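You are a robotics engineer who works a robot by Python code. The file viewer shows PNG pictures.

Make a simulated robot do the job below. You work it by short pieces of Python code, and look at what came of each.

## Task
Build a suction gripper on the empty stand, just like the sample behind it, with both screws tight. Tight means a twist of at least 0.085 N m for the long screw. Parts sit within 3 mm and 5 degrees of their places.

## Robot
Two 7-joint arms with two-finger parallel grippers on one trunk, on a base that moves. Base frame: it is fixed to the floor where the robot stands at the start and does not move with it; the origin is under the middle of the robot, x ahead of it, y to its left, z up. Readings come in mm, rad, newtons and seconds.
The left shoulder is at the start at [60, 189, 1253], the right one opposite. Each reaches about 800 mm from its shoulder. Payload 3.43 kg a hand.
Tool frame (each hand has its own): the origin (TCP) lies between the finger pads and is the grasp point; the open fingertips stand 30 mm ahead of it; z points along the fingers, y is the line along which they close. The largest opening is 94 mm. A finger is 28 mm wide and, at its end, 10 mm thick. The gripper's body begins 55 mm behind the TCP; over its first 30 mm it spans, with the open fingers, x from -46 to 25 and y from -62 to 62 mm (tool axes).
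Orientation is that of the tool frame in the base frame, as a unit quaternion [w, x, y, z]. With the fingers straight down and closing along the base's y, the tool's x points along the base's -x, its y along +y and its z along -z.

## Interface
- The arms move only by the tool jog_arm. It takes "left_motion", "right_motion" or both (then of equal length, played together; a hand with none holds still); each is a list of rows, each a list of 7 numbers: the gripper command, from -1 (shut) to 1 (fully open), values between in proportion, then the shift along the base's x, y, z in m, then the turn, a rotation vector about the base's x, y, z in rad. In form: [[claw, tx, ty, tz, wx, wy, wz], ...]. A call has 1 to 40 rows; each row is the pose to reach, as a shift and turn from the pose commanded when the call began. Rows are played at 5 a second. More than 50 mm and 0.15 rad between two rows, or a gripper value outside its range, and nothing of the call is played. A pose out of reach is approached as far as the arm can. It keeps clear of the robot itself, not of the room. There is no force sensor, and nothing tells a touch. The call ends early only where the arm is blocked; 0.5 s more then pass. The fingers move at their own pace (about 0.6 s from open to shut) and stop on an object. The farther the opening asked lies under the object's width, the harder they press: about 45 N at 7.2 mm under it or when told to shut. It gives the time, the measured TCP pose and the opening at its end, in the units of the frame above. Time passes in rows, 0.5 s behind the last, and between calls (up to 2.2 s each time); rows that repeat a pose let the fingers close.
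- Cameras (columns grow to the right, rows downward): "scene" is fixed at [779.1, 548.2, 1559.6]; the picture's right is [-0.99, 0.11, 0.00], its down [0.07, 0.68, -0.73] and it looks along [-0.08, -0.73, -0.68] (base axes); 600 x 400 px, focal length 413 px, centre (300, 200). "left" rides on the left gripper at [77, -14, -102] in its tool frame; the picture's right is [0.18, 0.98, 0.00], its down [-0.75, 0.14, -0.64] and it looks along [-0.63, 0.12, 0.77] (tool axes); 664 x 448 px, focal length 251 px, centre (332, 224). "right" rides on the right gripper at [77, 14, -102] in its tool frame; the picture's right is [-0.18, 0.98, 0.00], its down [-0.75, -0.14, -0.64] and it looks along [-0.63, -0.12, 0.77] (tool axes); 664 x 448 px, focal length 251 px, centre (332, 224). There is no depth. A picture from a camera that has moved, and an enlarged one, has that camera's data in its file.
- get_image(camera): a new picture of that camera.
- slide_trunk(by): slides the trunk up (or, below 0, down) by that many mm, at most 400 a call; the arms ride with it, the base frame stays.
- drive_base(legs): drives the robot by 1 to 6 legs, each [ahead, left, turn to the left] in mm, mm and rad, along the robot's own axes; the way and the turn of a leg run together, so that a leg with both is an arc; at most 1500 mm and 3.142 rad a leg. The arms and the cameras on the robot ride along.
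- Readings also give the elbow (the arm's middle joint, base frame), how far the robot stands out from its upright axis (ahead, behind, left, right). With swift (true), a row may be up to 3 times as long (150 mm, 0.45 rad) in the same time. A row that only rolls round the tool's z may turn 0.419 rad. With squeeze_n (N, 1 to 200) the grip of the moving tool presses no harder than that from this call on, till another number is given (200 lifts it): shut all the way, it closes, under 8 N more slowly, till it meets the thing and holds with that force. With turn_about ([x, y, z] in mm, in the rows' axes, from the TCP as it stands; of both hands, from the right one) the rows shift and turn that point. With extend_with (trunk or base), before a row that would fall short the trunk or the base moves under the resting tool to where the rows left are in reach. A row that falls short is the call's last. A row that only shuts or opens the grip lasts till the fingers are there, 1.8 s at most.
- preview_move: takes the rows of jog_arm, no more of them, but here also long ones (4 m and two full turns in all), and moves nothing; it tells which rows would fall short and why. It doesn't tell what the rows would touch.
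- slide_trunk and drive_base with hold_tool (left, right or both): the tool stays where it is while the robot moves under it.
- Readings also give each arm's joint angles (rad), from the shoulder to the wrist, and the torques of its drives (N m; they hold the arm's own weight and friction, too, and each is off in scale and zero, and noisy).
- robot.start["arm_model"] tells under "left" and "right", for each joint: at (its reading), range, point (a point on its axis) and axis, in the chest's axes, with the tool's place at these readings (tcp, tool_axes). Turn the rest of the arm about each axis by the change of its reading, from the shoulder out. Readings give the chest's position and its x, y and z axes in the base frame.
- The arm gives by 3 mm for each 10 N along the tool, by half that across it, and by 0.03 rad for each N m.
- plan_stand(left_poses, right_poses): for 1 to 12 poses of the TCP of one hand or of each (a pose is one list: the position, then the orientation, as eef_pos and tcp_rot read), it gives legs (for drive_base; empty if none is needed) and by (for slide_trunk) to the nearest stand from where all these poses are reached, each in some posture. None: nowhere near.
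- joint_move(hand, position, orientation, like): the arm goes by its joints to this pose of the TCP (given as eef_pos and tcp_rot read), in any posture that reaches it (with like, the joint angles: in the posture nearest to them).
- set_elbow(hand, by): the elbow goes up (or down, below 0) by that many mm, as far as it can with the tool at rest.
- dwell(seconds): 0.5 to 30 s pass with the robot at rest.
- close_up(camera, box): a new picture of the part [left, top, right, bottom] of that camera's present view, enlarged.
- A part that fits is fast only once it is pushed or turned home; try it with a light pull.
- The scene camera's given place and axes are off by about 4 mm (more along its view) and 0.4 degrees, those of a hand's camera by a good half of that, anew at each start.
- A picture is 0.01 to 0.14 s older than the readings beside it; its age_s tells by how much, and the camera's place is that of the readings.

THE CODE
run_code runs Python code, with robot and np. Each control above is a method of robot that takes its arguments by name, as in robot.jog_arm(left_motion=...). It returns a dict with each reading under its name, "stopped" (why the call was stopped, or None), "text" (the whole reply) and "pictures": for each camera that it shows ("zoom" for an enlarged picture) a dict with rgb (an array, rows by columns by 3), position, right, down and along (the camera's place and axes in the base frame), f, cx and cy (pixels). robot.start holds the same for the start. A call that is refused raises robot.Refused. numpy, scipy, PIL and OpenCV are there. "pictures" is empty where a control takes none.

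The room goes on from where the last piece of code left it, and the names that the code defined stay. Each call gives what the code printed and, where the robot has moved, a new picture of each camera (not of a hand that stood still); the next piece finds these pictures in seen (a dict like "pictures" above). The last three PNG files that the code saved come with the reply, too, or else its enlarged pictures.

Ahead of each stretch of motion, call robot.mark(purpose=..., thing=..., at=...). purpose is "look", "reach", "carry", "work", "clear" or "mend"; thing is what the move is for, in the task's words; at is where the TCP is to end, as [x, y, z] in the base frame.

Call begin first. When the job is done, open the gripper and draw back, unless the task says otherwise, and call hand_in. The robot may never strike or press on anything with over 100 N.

Request:
begin()

```text
The code runs in /workdir/runs/start0.
t: 0.0
left_eef_pos: [478.3, 166.2, 1035.4]
left_tcp_rot: [0.0, 0.0, 1.0, 0.0]
left_finger_gap: 93.8
left_joint angles: [-0.052, 0.599, 0.351, 1.609, 0.0, 0.583, 0.054]
left_joint torques: [-0.03, -19.43, -12.52, -3.09, -0.02, -0.04, -0.01]
left_elbow: [294.8, 175.5, 1449.3]
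right_eef_pos: [322.7, -433.4, 1083.6]
right_tcp_rot: [0.0, 0.0, 1.0, 0.0]
right_finger_gap: 93.8
right_joint angles: [0.752, 0.351, 0.353, 1.878, 0.0, 0.56, -0.752]
right_joint torques: [0.39, -7.46, -8.59, -2.89, 0.0, -0.06, -0.01]
right_elbow: [194.7, -314.4, 1502.6]
trunk travel left (down, up): [-825.0, 165.0]
robot x, y, heading: [3.1, 3.3, 0.001]
stands out: [524.0, 230.0, 257.0, 495.0]
chest position: [1.1, -0.2, 1252.0]
chest axes: [[1.0, 0.0, -0.0016], [0.0, 1.0, 0.0008], [0.0016, -0.0008, 1.0]]
at 0 s; pictures: scene, right, left
```

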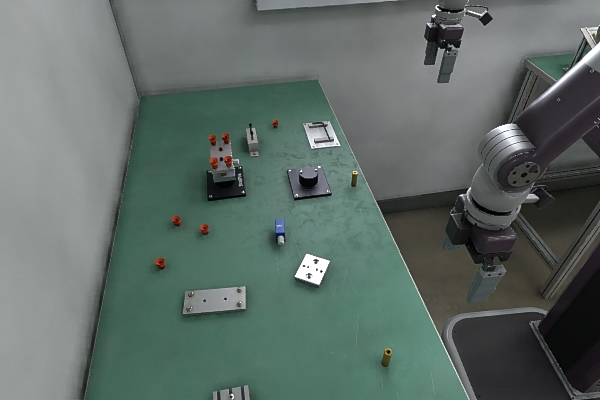

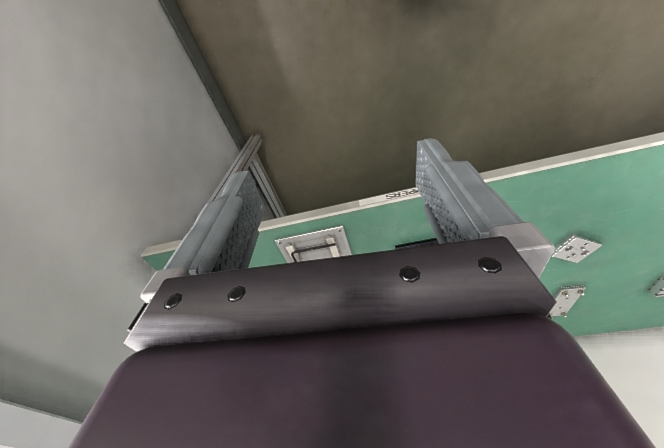

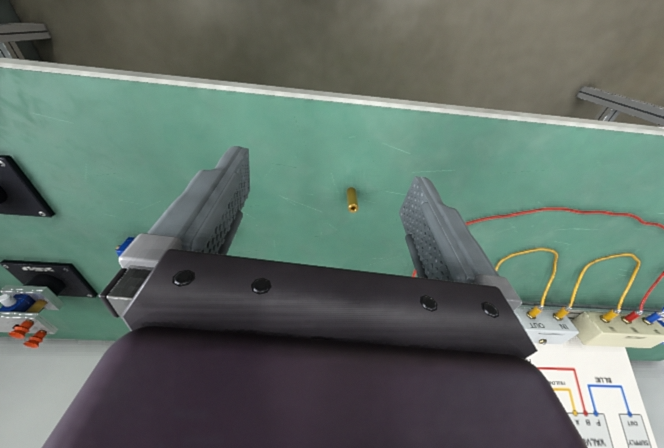

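```python
import json
print({k:(v if k not in('pictures','arm_model') else None) for k,v in robot.start.items()})
print(robot.start['arm_model'])
for k,p in robot.start['pictures'].items():
    print(k,{a:b for a,b in p.items() if a!='rgb'})
r=robot.close_up(camera='scene',box=[190,115,290,215])
r2=robot.close_up(camera='scene',box=[265,105,375,215])
r3=robot.close_up(camera='scene',box=[140,200,350,330])
print(r['text'])
```

```text
{'stopped': None, 'text': 't: 0.0\nleft_eef_pos: [478.3, 166.2, 1035.4]\nleft_tcp_rot: [0.0, 0.0, 1.0, 0.0]\nleft_finger_gap: 93.8\nleft_joint angles: [-0.052, 0.599, 0.351, 1.609, 0.0, 0.583, 0.054]\nleft_joint torques: [-0.03, -19.43, -12.52, -3.09, -0.02, -0.04, -0.01]\nleft_elbow: [294.8, 175.5, 1449.3]\nright_eef_pos: [322.7, -433.4, 1083.6]\nright_tcp_rot: [0.0, 0.0, 1.0, 0.0]\nright_finger_gap: 93.8\nright_joint angles: [0.752, 0.351, 0.353, 1.878, 0.0, 0.56, -0.752]\nright_joint torques: [0.39, -7.46, -8.59, -2.89, 0.0, -0.06, -0.01]\nright_elbow: [194.7, -314.4, 1502.6]\ntrunk travel left (down, up): [-825.0, 165.0]\nrobot x, y, heading: [3.1, 3.3, 0.001]\nstands out: [524.0, 230.0, 257.0, 495.0]\nchest position: [1.1, -0.2, 1252.0]\nchest axes: [[1.0, 0.0, -0.0016], [0.0, 1.0, 0.0008], [0.0016, -0.0008, 1.0]]', 't': 0.0, 'left_eef_pos': [478.3, 166.2, 1035.4], 'left_tcp_rot': [0.0, 0.0, 1.0, 0.0], 'left_finger_gap': 93.8, 'left_joint angles': [-0.052, 0.599, 0.351, 1.609, 0.0, 0.583, 0.054], 'left_joint torques': [-0.03, -19.43, -12.52, -3.09, -0.02, -0.04, -0.01], 'left_elbow': [294.8, 175.5, 1449.3], 'right_eef_pos': [322.7, -433.4, 1083.6], 'right_tcp_rot': [0.0, 0.0, 1.0, 0.0], 'right_finger_gap': 93.8, 'right_joint angles': [0.752, 0.351, 0.353, 1.878, 0.0, 0.56, -0.752], 'right_joint torques': [0.39, -7.46, -8.59, -2.89, 0.0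, -0.06, -0.01], 'right_elbow': [194.7, -314.4, 1502.6], 'trunk travel left (down, up)': [-825.0, 165.0], 'robot x, y, heading': [3.1, 3.3, 0.001], 'stands out': [524.0, 230.0, 257.0, 495.0], 'chest position': [1.1, -0.2, 1252.0], 'chest axes': [[1.0, 0.0, -0.0016], [0.0, 1.0, 0.0008], [0.0016, -0.0008, 1.0]], 'pictures': None, 'arm_model': None}
{'left': {'at': [-0.05323, 0.59778, 0.35064, 1.60937, -0.00017, 0.58346, 0.05323], 'range': [[-2.25147, 2.25147], [-0.31416, 2.70526], [-0.45379, 1.65806], [0.03491, 2.56563], [-2.86234, 2.86234], [-2.00713, 0.95993], [-3.00197, 3.00197]], 'point': [[58.2, 189.7, -99.7], [58.0, 189.8, 0.3], [147.0, 185.2, 131.7], [295.9, 177.3, 196.3], [372.5, 173.2, 143.4], [474.0, 167.6, -9.9], [474.2, 167.6, -79.9]], 'axis': [[-0.0016, 0.0008, 1.0], [0.0532, 0.9986, -0.0007], [0.0532, 0.9986, -0.0007], [0.0532, 0.9986, -0.0007], [-0.5518, 0.03, 0.8334], [0.0533, 0.9986, -0.0006], [-0.0021, 0.0008, 1.0]], 'slides': [False, False, False, False, False, False, False], 'tcp': [474.5, 167.5, -214.9], 'tool_axes': [[-1.0, 0.0, -0.0021], [0.0, 1.0, -0.0008], [0.0021, -0.0008, -1.0]]}, 'right': {'at': [0.75136, 0.35116, 0.35203, 1.8785, 0.0007, 0.55955, -0.75206], 'range': [[-2.25147, 2.25147], [-0.31416, 2.70526], [-0.45379, 1.65806], [0.03491, 2.56563], [-2.86234, 2.86234], [-2.00713, 0.95993], [-3.00197, 3.00197]], 'point': [[58.2, -187.9, -99.4], [58.0, -187.9, 0.6], [97.7, -225.0, 149.8], [191.9, -313.1, 248.7], [247.0, -364.6, 193.9], [318.6, -431.4, 38.3], [318.8, -431.4, -31.7]], 'axis': [[0.0016, -0.0008, -1.0], [0.6827, 0.7307, 0.0005], [0.6827, 0.7307, 0.0005], [0.6827, 0.7307, 0.0005], [0.3895, -0.3633, -0.8464], [0.6831, 0.7303, 0.0009], [0.0022, -0.0008, -1.0]], 'slides': [False, False, False, False, False, False, False], 'tcp': [319.1,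 -431.6, -166.7], 'tool_axes': [[-1.0, 0.0, -0.0022], [0.0, 1.0, -0.0008], [0.0022, -0.0008, -1.0]]}}
scene {'position': array([ 779.1,  548.2, 1559.6]), 'right': array([-0.9942,  0.1071,  0.    ]), 'down': array([ 0.0732,  0.6796, -0.7299]), 'along': array([-0.0782, -0.7258, -0.6835]), 'f': 413.3, 'cx': 300.0, 'cy': 200.0, 'age_s': 0.114}
right {'position': array([ 245.6, -419.4, 1186. ]), 'right': array([1.841e-01, 9.829e-01, 4.000e-04]), 'down': array([ 0.7549, -0.1417,  0.6404]), 'along': array([ 0.6295, -0.1176, -0.7681]), 'f': 250.8, 'cx': 332.0, 'cy': 224.0, 'age_s': 0.118}
left {'position': array([ 400.6,  149.7, 1138.6]), 'right': array([-0.1857,  0.9826,  0.0015]), 'down': array([0.7539, 0.1414, 0.6416]), 'along': array([ 0.6302,  0.1203, -0.7671]), 'f': 250.8, 'cx': 332.0, 'cy': 224.0, 'age_s': 0.095}
4.00 times; it has an f, cx and cy of its own
at 0 s; pictures: 002_zoom.png, 003_zoom.png, 004_zoom.png
```

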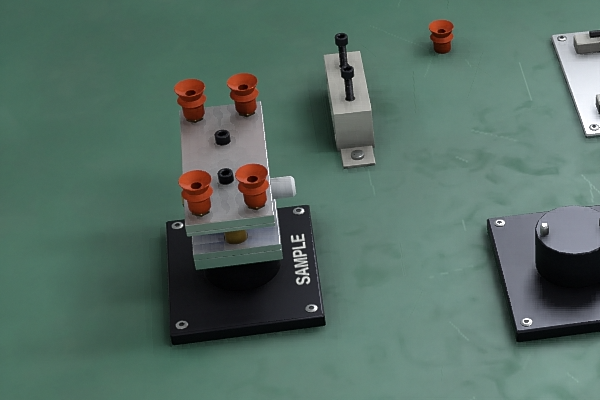

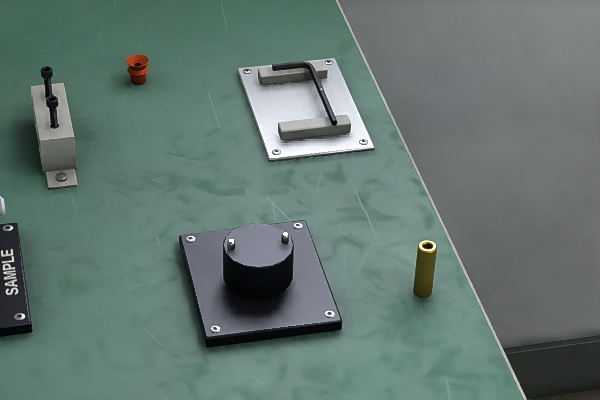

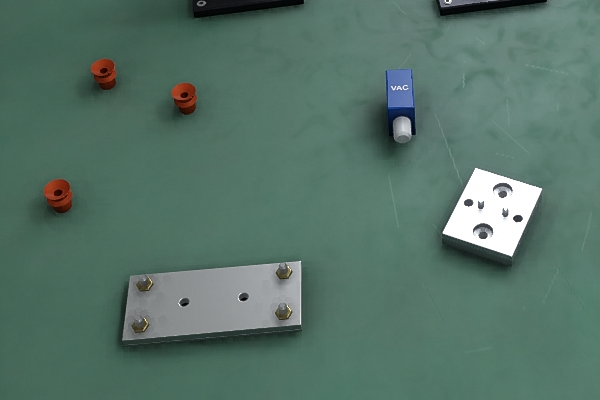

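```python
from PIL import Image
def cu(cam,box,name=None,scale=1):
    r=robot.close_up(camera=cam,box=box)
    p=r['pictures']['zoom']
    if name:
        im=Image.fromarray(p['rgb'])
        if scale!=1: im=im.resize((int(im.width*scale),int(im.height*scale)),Image.LANCZOS)
        im.save(name)
    return p
Z={}
Z['sample']=cu('scene',[175,128,275,195],'a.png',2)
Z['adapter']=cu('scene',[262,215,362,290],'b.png',2)
Z['lsample']=cu('left',[0,250,110,360],'c.png',2)
for k,p in Z.items(): print(k,p['rgb'].shape,p['f'],p['cx'],p['cy'])
```

```text
sample (400, 600, 3) 2467.3 747.8 429.9
adapter (400, 600, 3) 2204.1 236.0 -80.0
lsample (448, 664, 3) 1021.4 1352.1 -105.9
at 0 s; pictures: a.png, b.png, c.png
```

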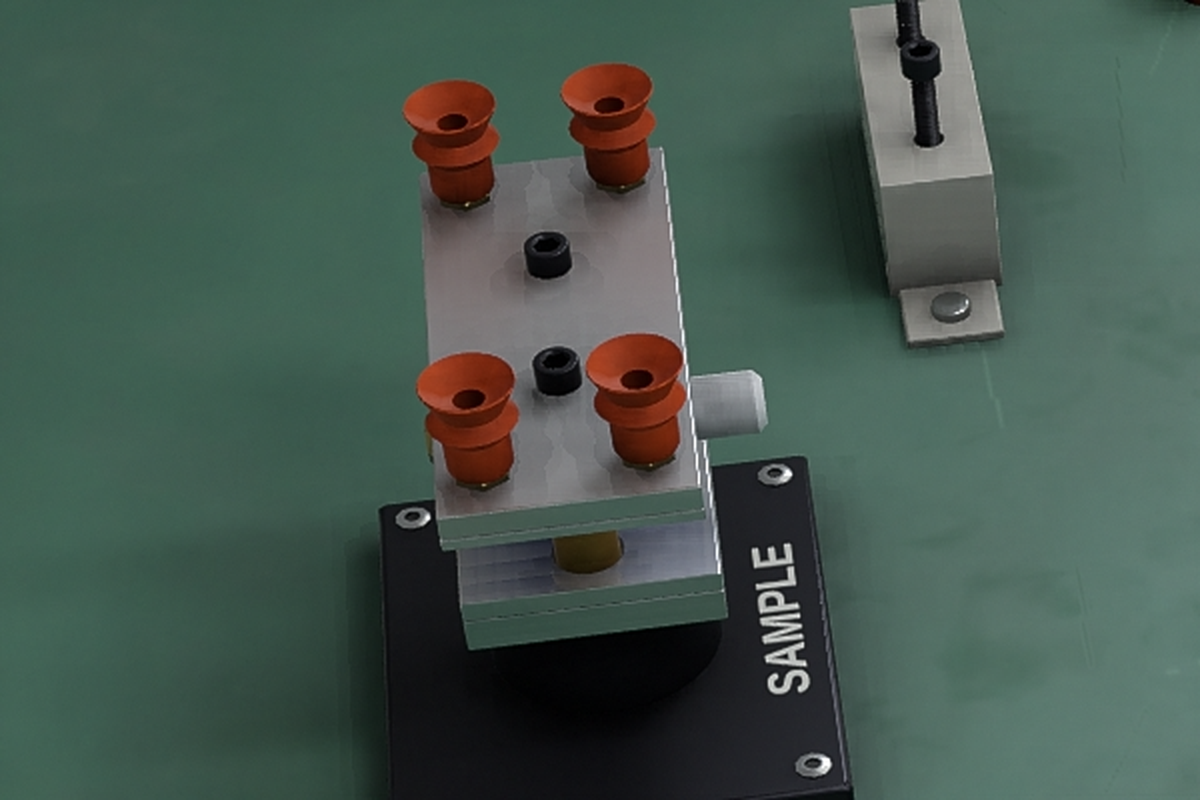

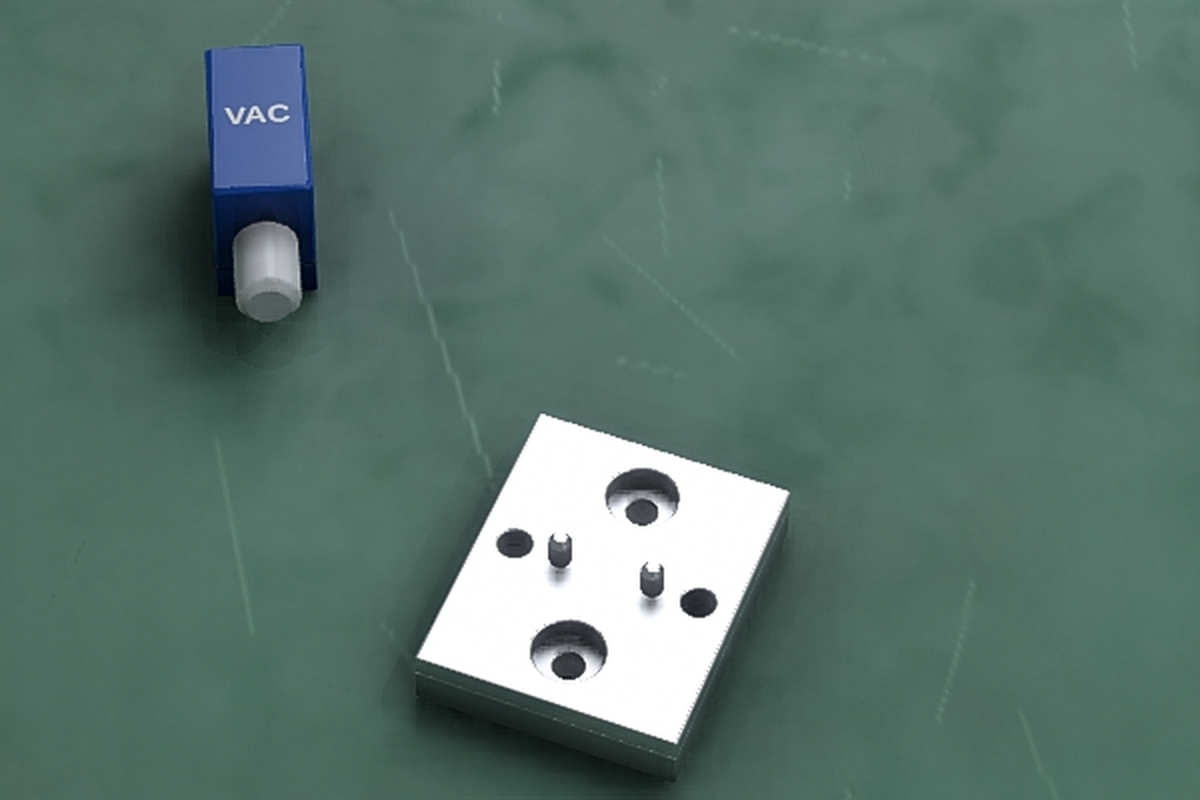

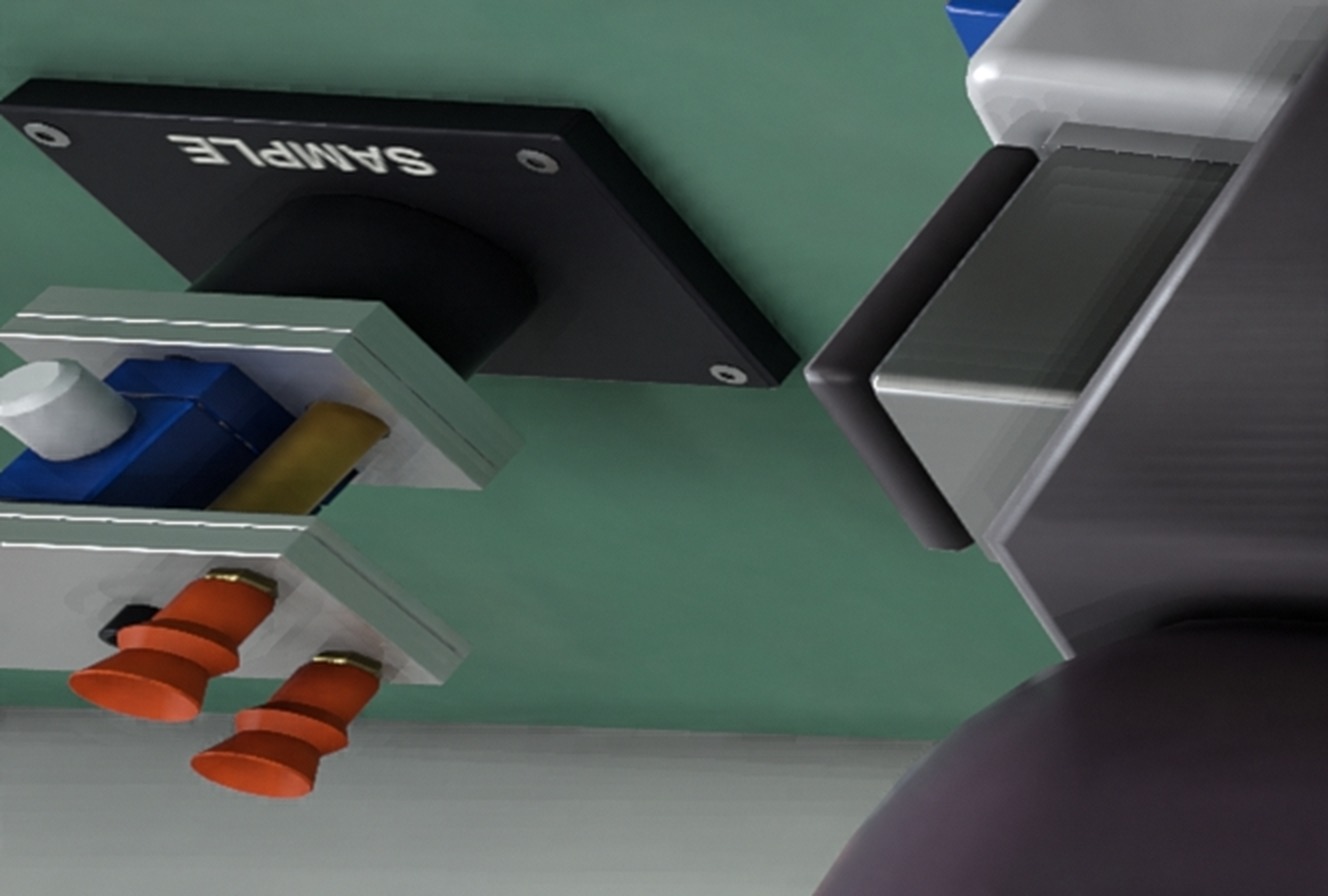

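```python
Z['stand']=cu('scene',[275,150,375,217],'a.png',2)
Z['key']=cu('scene',[240,105,345,175],'b.png',2)
Z['plate']=cu('scene',[165,265,265,332],'c.png',2)
```

```text
at 0 s; pictures: a.png, b.png, c.png
```

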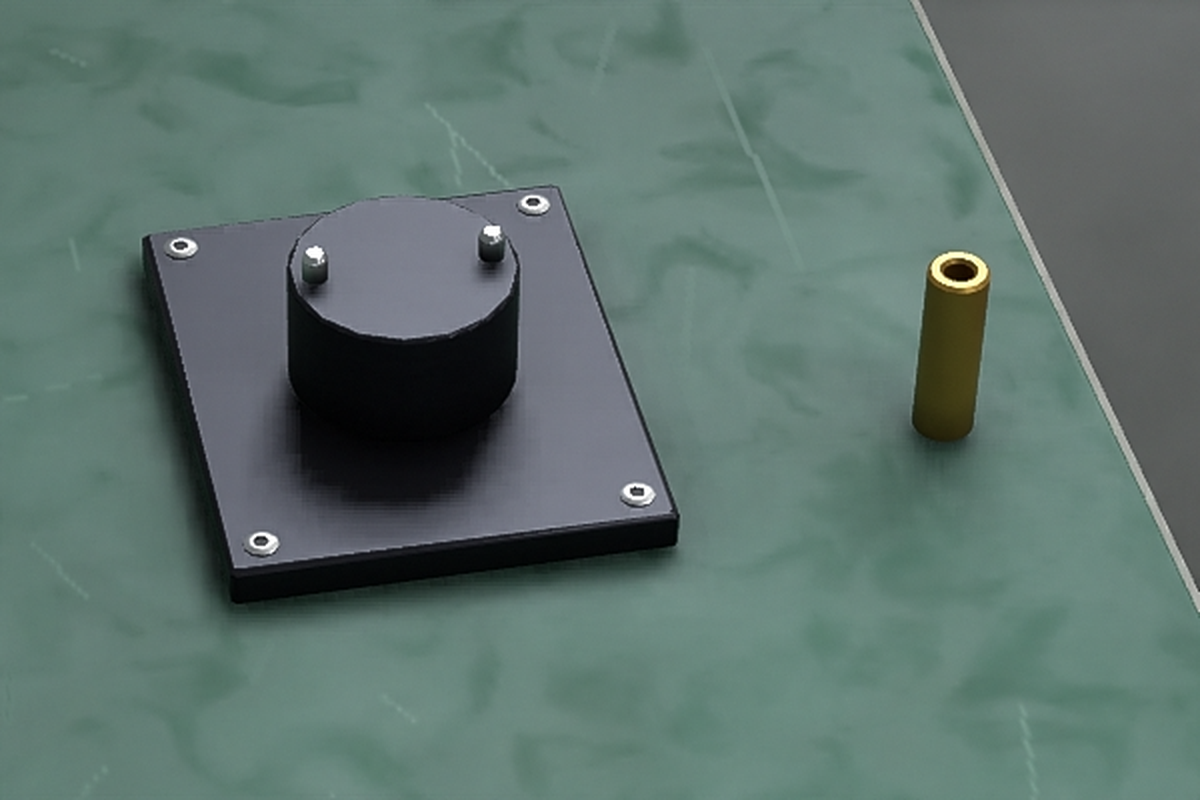

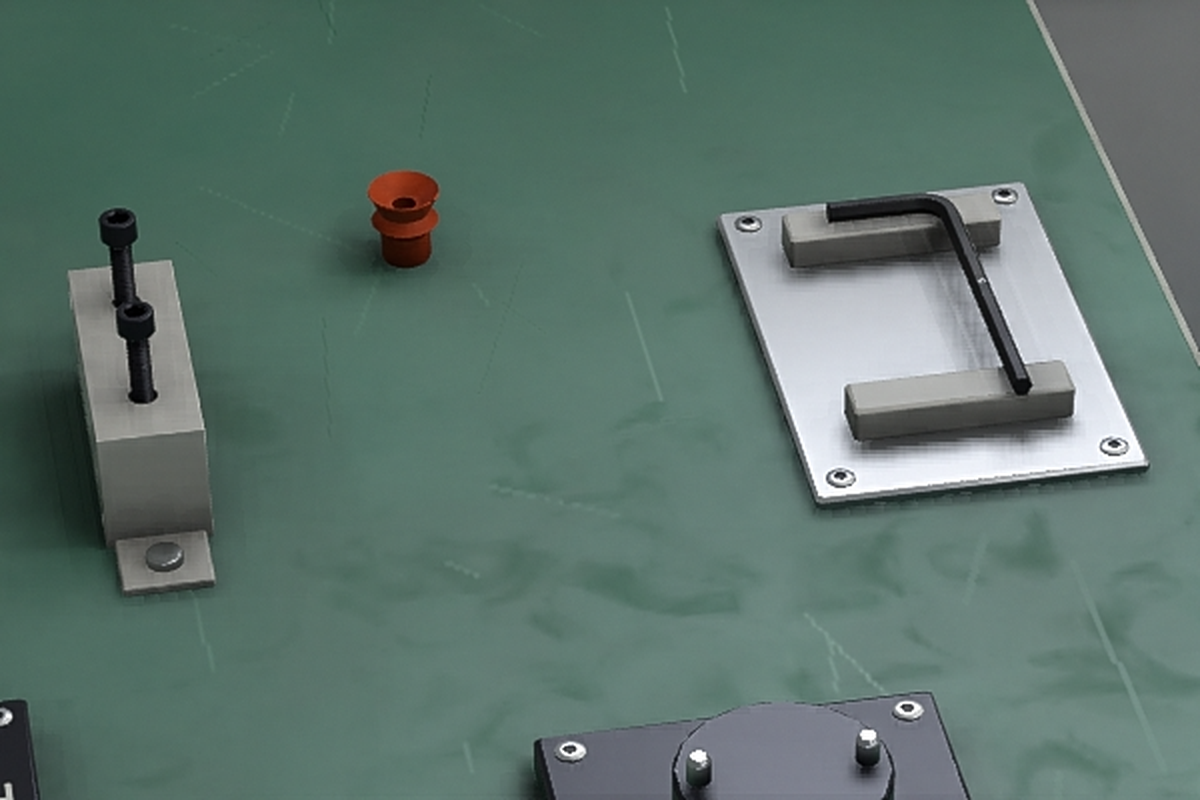

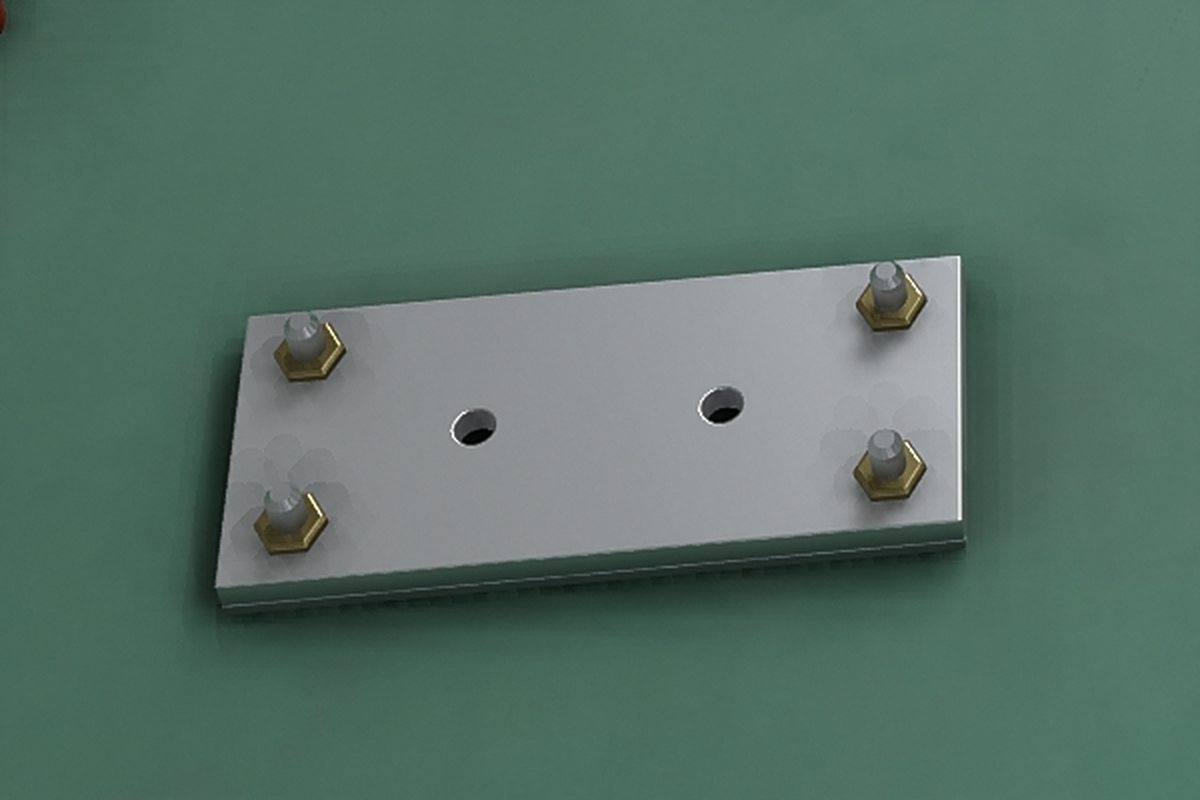

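```python
Z['r_key']=cu('right',[260,200,372,276],'a.png',2)
Z['r_pl']=cu('right',[530,220,664,330],'b.png',2)
Z['l_stand']=cu('left',[0,130,166,275],'c.png',2)
```

```text
at 0 s; pictures: a.png, b.png, c.png
```

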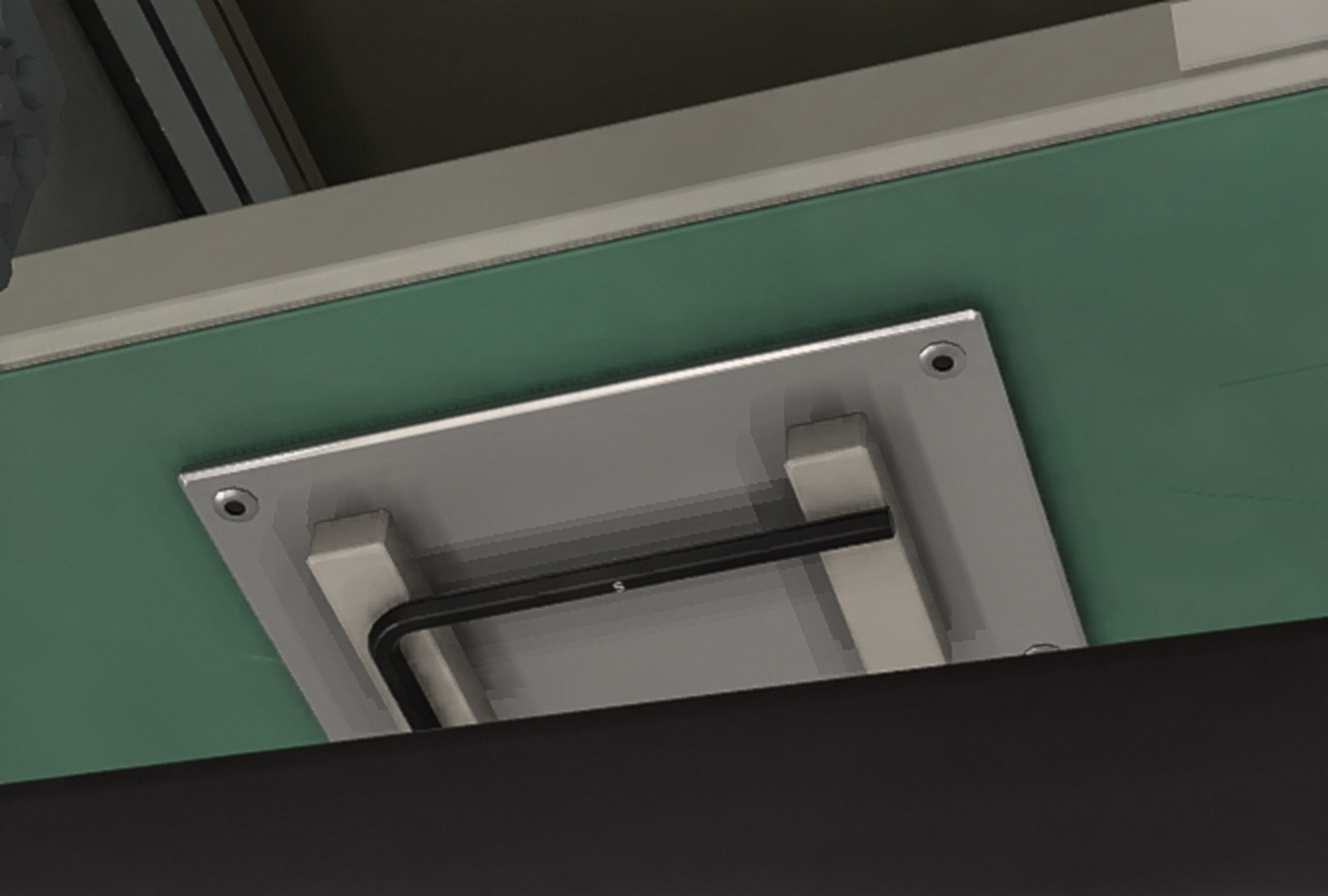

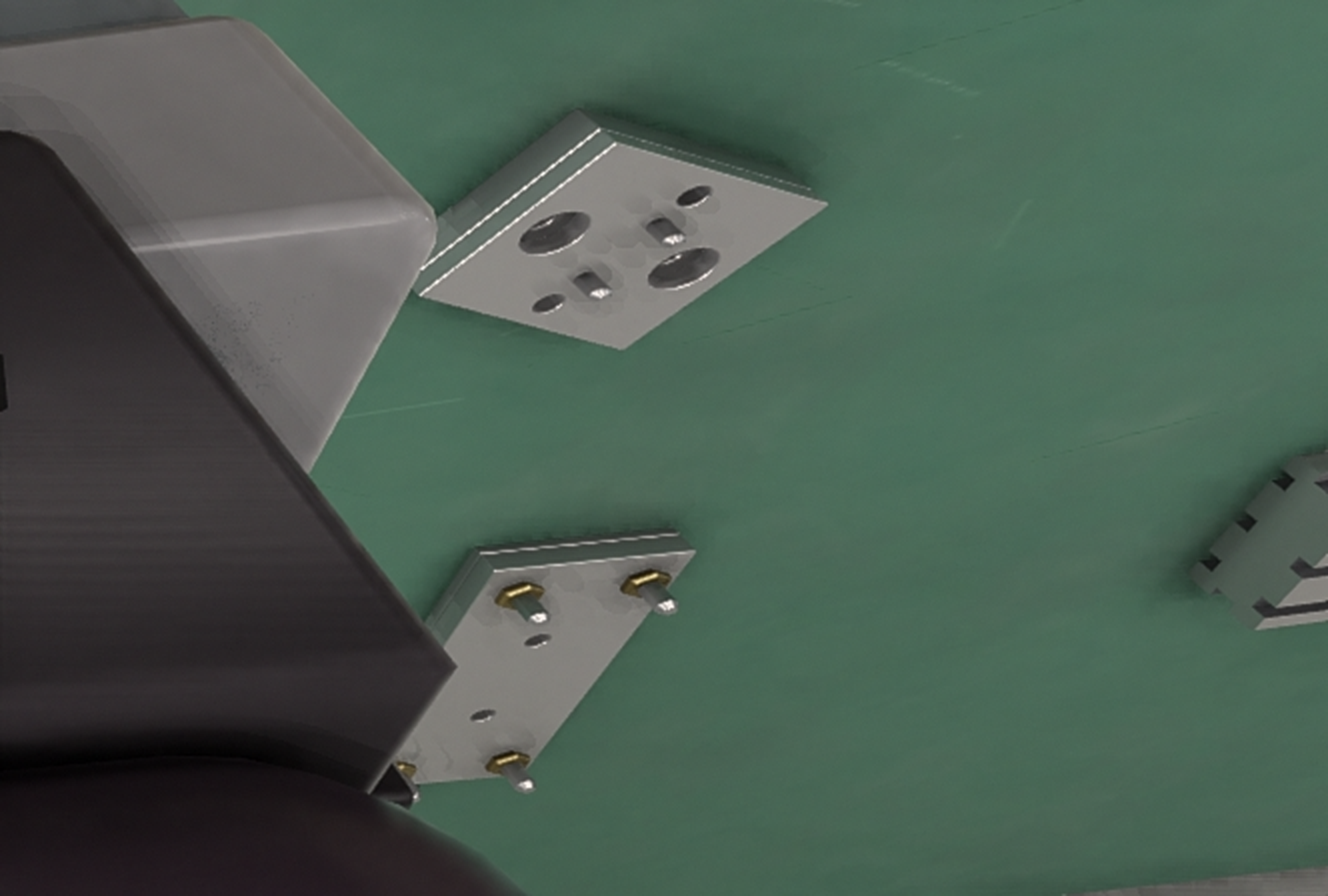

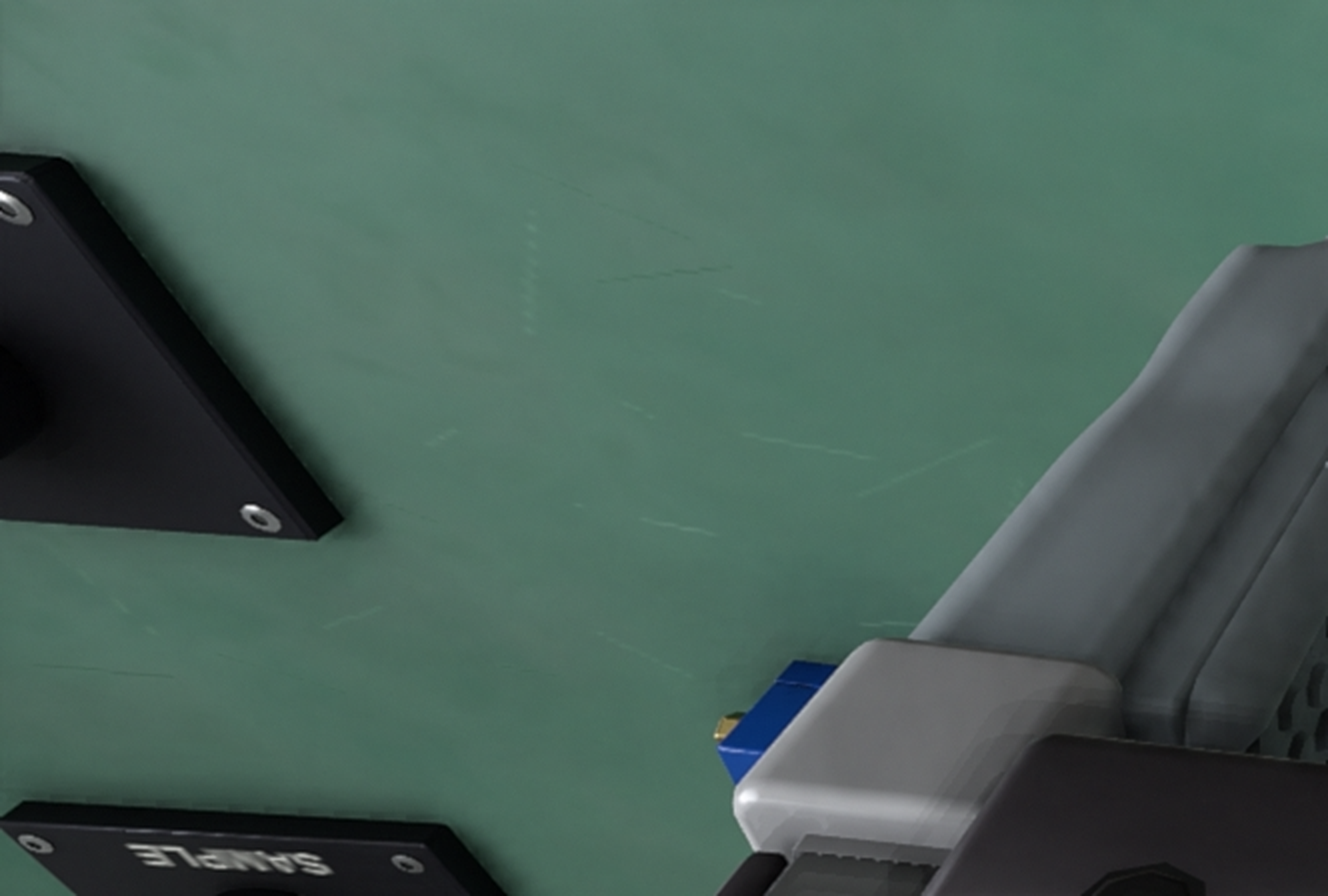

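```python
def ray(p,u,v,s=2):
    u=u/s; v=v/s
    d=np.array(p['along'])+np.array(p['right'])*(u-p['cx'])/p['f']+np.array(p['down'])*(v-p['cy'])/p['f']
    return np.array(p['position'],float),d/np.linalg.norm(d)
def tri(*rays):
    A=np.zeros((3,3));b=np.zeros(3)
    for o,d in rays:
        M=np.eye(3)-np.outer(d,d);A+=M;b+=M@o
    x=np.linalg.solve(A,b)
    e=[np.linalg.norm((np.eye(3)-np.outer(d,d))@(x-o)) for o,d in rays]
    return x,np.round(e,2)
def onz(p,u,v,z,s=2):
    o,d=ray(p,u,v,s);return o+d*(z-o[2])/d[2]
def proj(p,X,s=2):
    r=np.array(X)-p['position'];z=r@p['along']
    return np.array([p['cx']+p['f']*(r@p['right'])/z,p['cy']+p['f']*(r@p['down'])/z])*s
np.set_printoptions(precision=2,suppress=True,linewidth=150)
pairs=[('key',(1004,195),'r_key',(235,506)),('key',(1114,445),'r_key',(942,362)),
('stand',(637,493),'l_stand',(10,207)),('stand',(261,542),'l_stand',(260,518)),
('sample',(775,473),'lsample',(46,135)),('sample',(813,765),'lsample',(537,161)),
('adapter',(790,491),'r_pl',(617,143)),('adapter',(678,744),'r_pl',(828,203)),('adapter',(416,658),'r_pl',(623,349)),('adapter',(541,414),'r_pl',(418,295)),
('plate',(960,256),'r_pl',(496,571)),('plate',(962,519),'r_pl',(695,550)),('plate',(721,404),'r_pl',(538,640)),('plate',(474,426),'r_pl',(483,715)),
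('sample',(702,488),'lsample',(281,556)),('sample',(439,518),'lsample',(443,684)),
('sample',(721,574),'lsample',(332,351)),('sample',(462,604),'lsample',(478,488)),
('sample',(635,361),'lsample',(136,695)),('sample',(465,379),'lsample',(253,774)),
]
for a,pa,b,pb in pairs:
    print(a,pa,*tri(ray(Z[a],*pa),ray(Z[b],*pb)))
```

```text
key (1004, 195) [ 566.45 -584.57  829.46] [0.07 0.07]
key (1114, 445) [ 556.49 -462.67  829.1 ] [0.46 0.46]
stand (637, 493) [ 621.47 -235.74  844.38] [0.39 0.39]
stand (261, 542) [ 703.91 -230.89  842.69] [0.22 0.22]
sample (775, 473) [ 849.29 -360.01  842.87] [0.8 0.8]
sample (813, 765) [ 841.27 -259.98  841.22] [0.36 0.36]
adapter (790, 491) [652.35 -18.96 834.12] [1.07 1.07]
adapter (678, 744) [684.35  40.57 833.33] [1.1 1.1]
adapter (416, 658) [733.53  14.55 833.31] [0.73 0.73]
adapter (541, 414) [701.15 -45.27 833.6 ] [0.85 0.85]
plate (960, 256) [839.73  25.38 828.83] [0.36 0.36]
plate (962, 519) [840.05  78.57 828.35] [0.4 0.4]
plate (721, 404) [880.87  51.81 828.66] [0.05 0.05]
plate (474, 426) [922.99  51.64 828.47] [0.01 0.01]
sample (702, 488) [ 855.82 -249.34  927.34] [0.91 0.91]
sample (439, 518) [ 908.65 -245.47  927.02] [1.06 1.06]
sample (721, 574) [ 856.88 -276.11  882.68] [0.77 0.77]
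sample (462, 604) [ 911.64 -273.35  881.82] [0.57 0.57]
sample (635, 361) [ 866.85 -260.86  951.2 ] [1.45 1.45]
sample (465, 379) [ 900.75 -258.66  950.92] [1.59 1.59]
at 0 s; pictures: none, as the robot has not moved
```

```python
Z['sp2']=cu('scene',[337,325,437,392],'a.png',2)
Z['l_sp2']=cu('left',[296,163,407,238],'b.png',2)
Z['cups']=cu('scene',[135,205,235,272],'c.png',2)
```

```text
at 0 s; pictures: a.png, b.png, c.png
```

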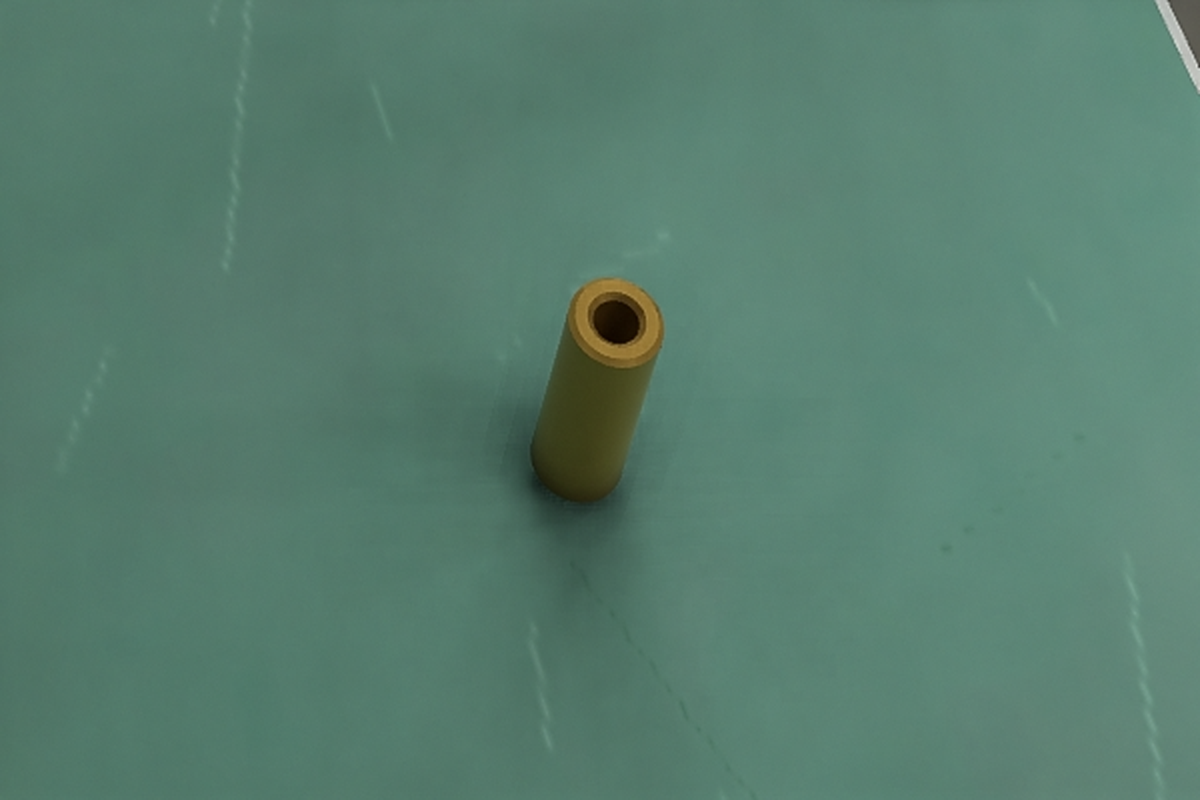

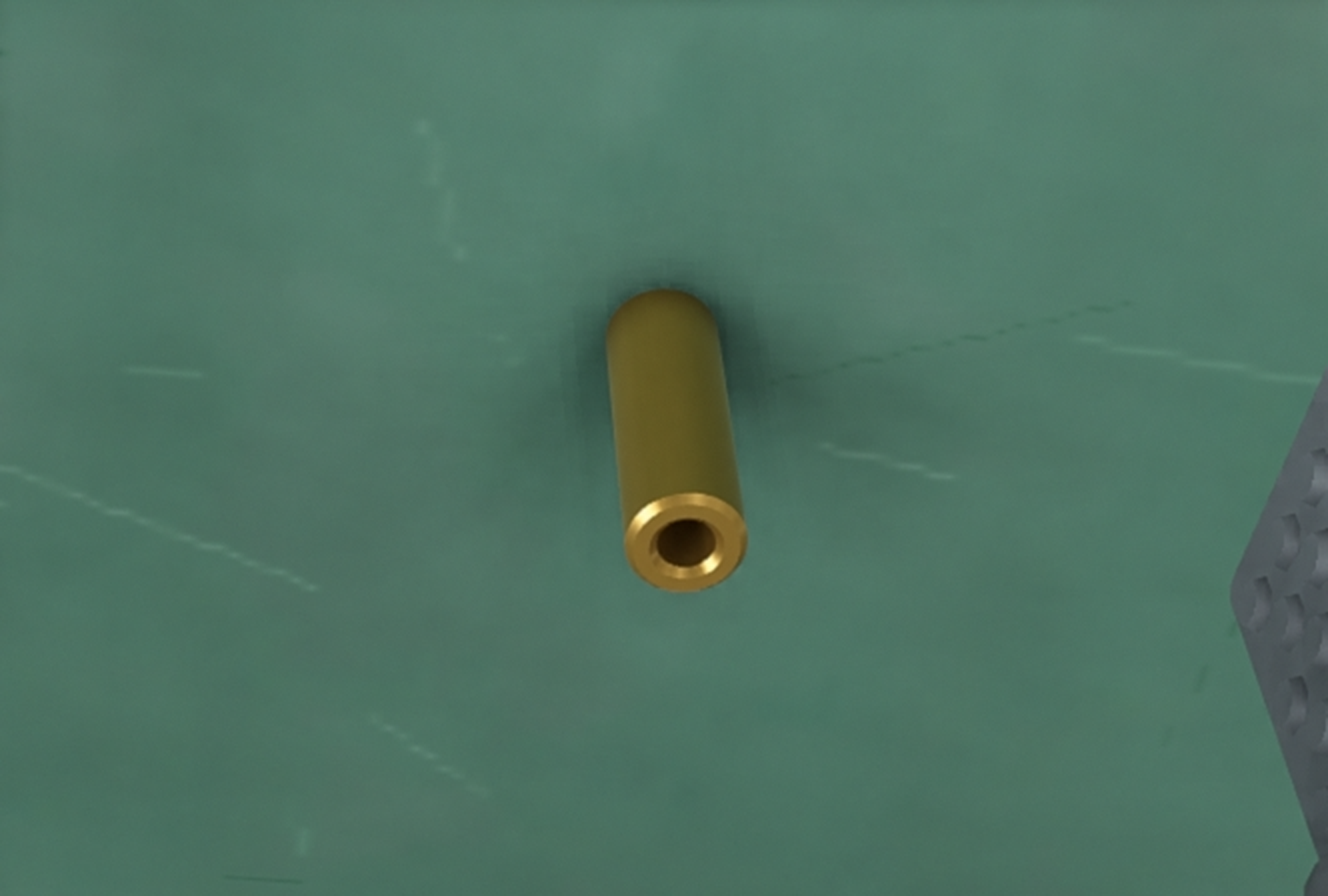

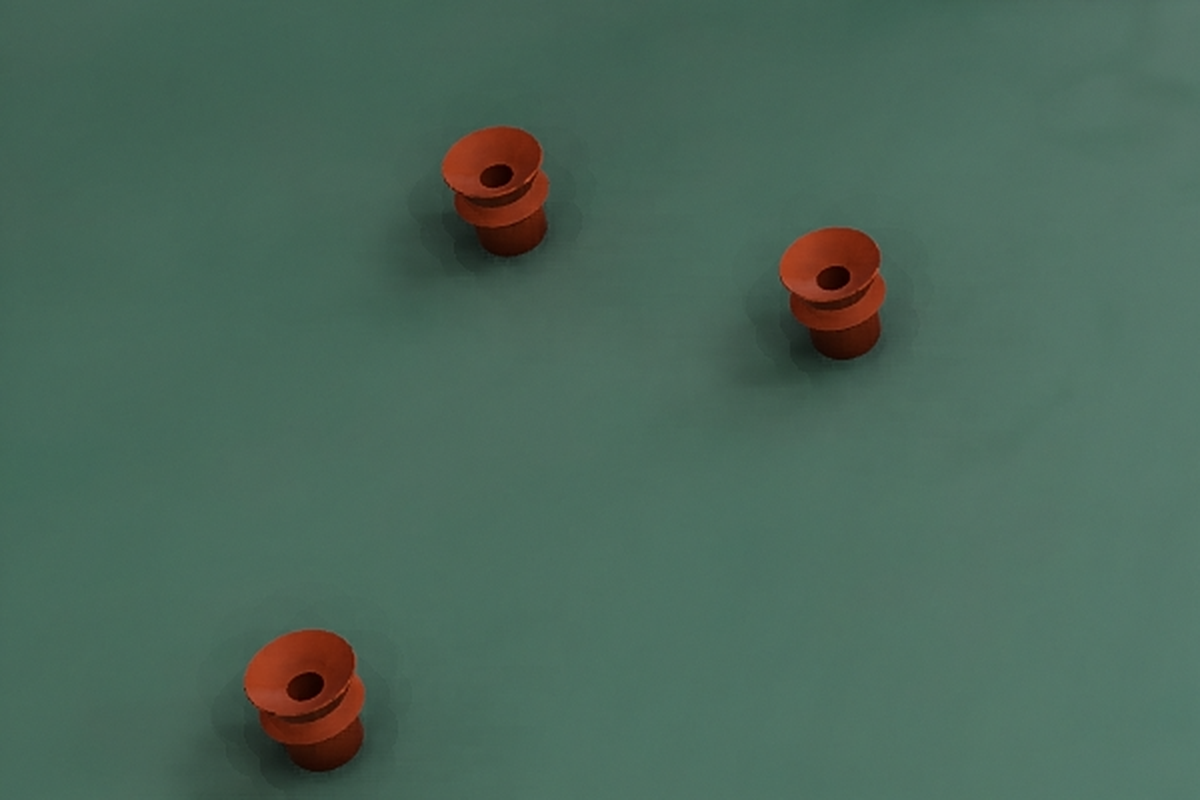

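```python
Z['s_lh']=cu('scene',[410,190,590,310],'a.png',2)
Z['s_rh']=cu('scene',[385,0,520,90],'b.png',2)
Z['s_base']=cu('scene',[300,180,600,400],'c.png',2)
```

```text
at 0 s; pictures: a.png, b.png, c.png
```

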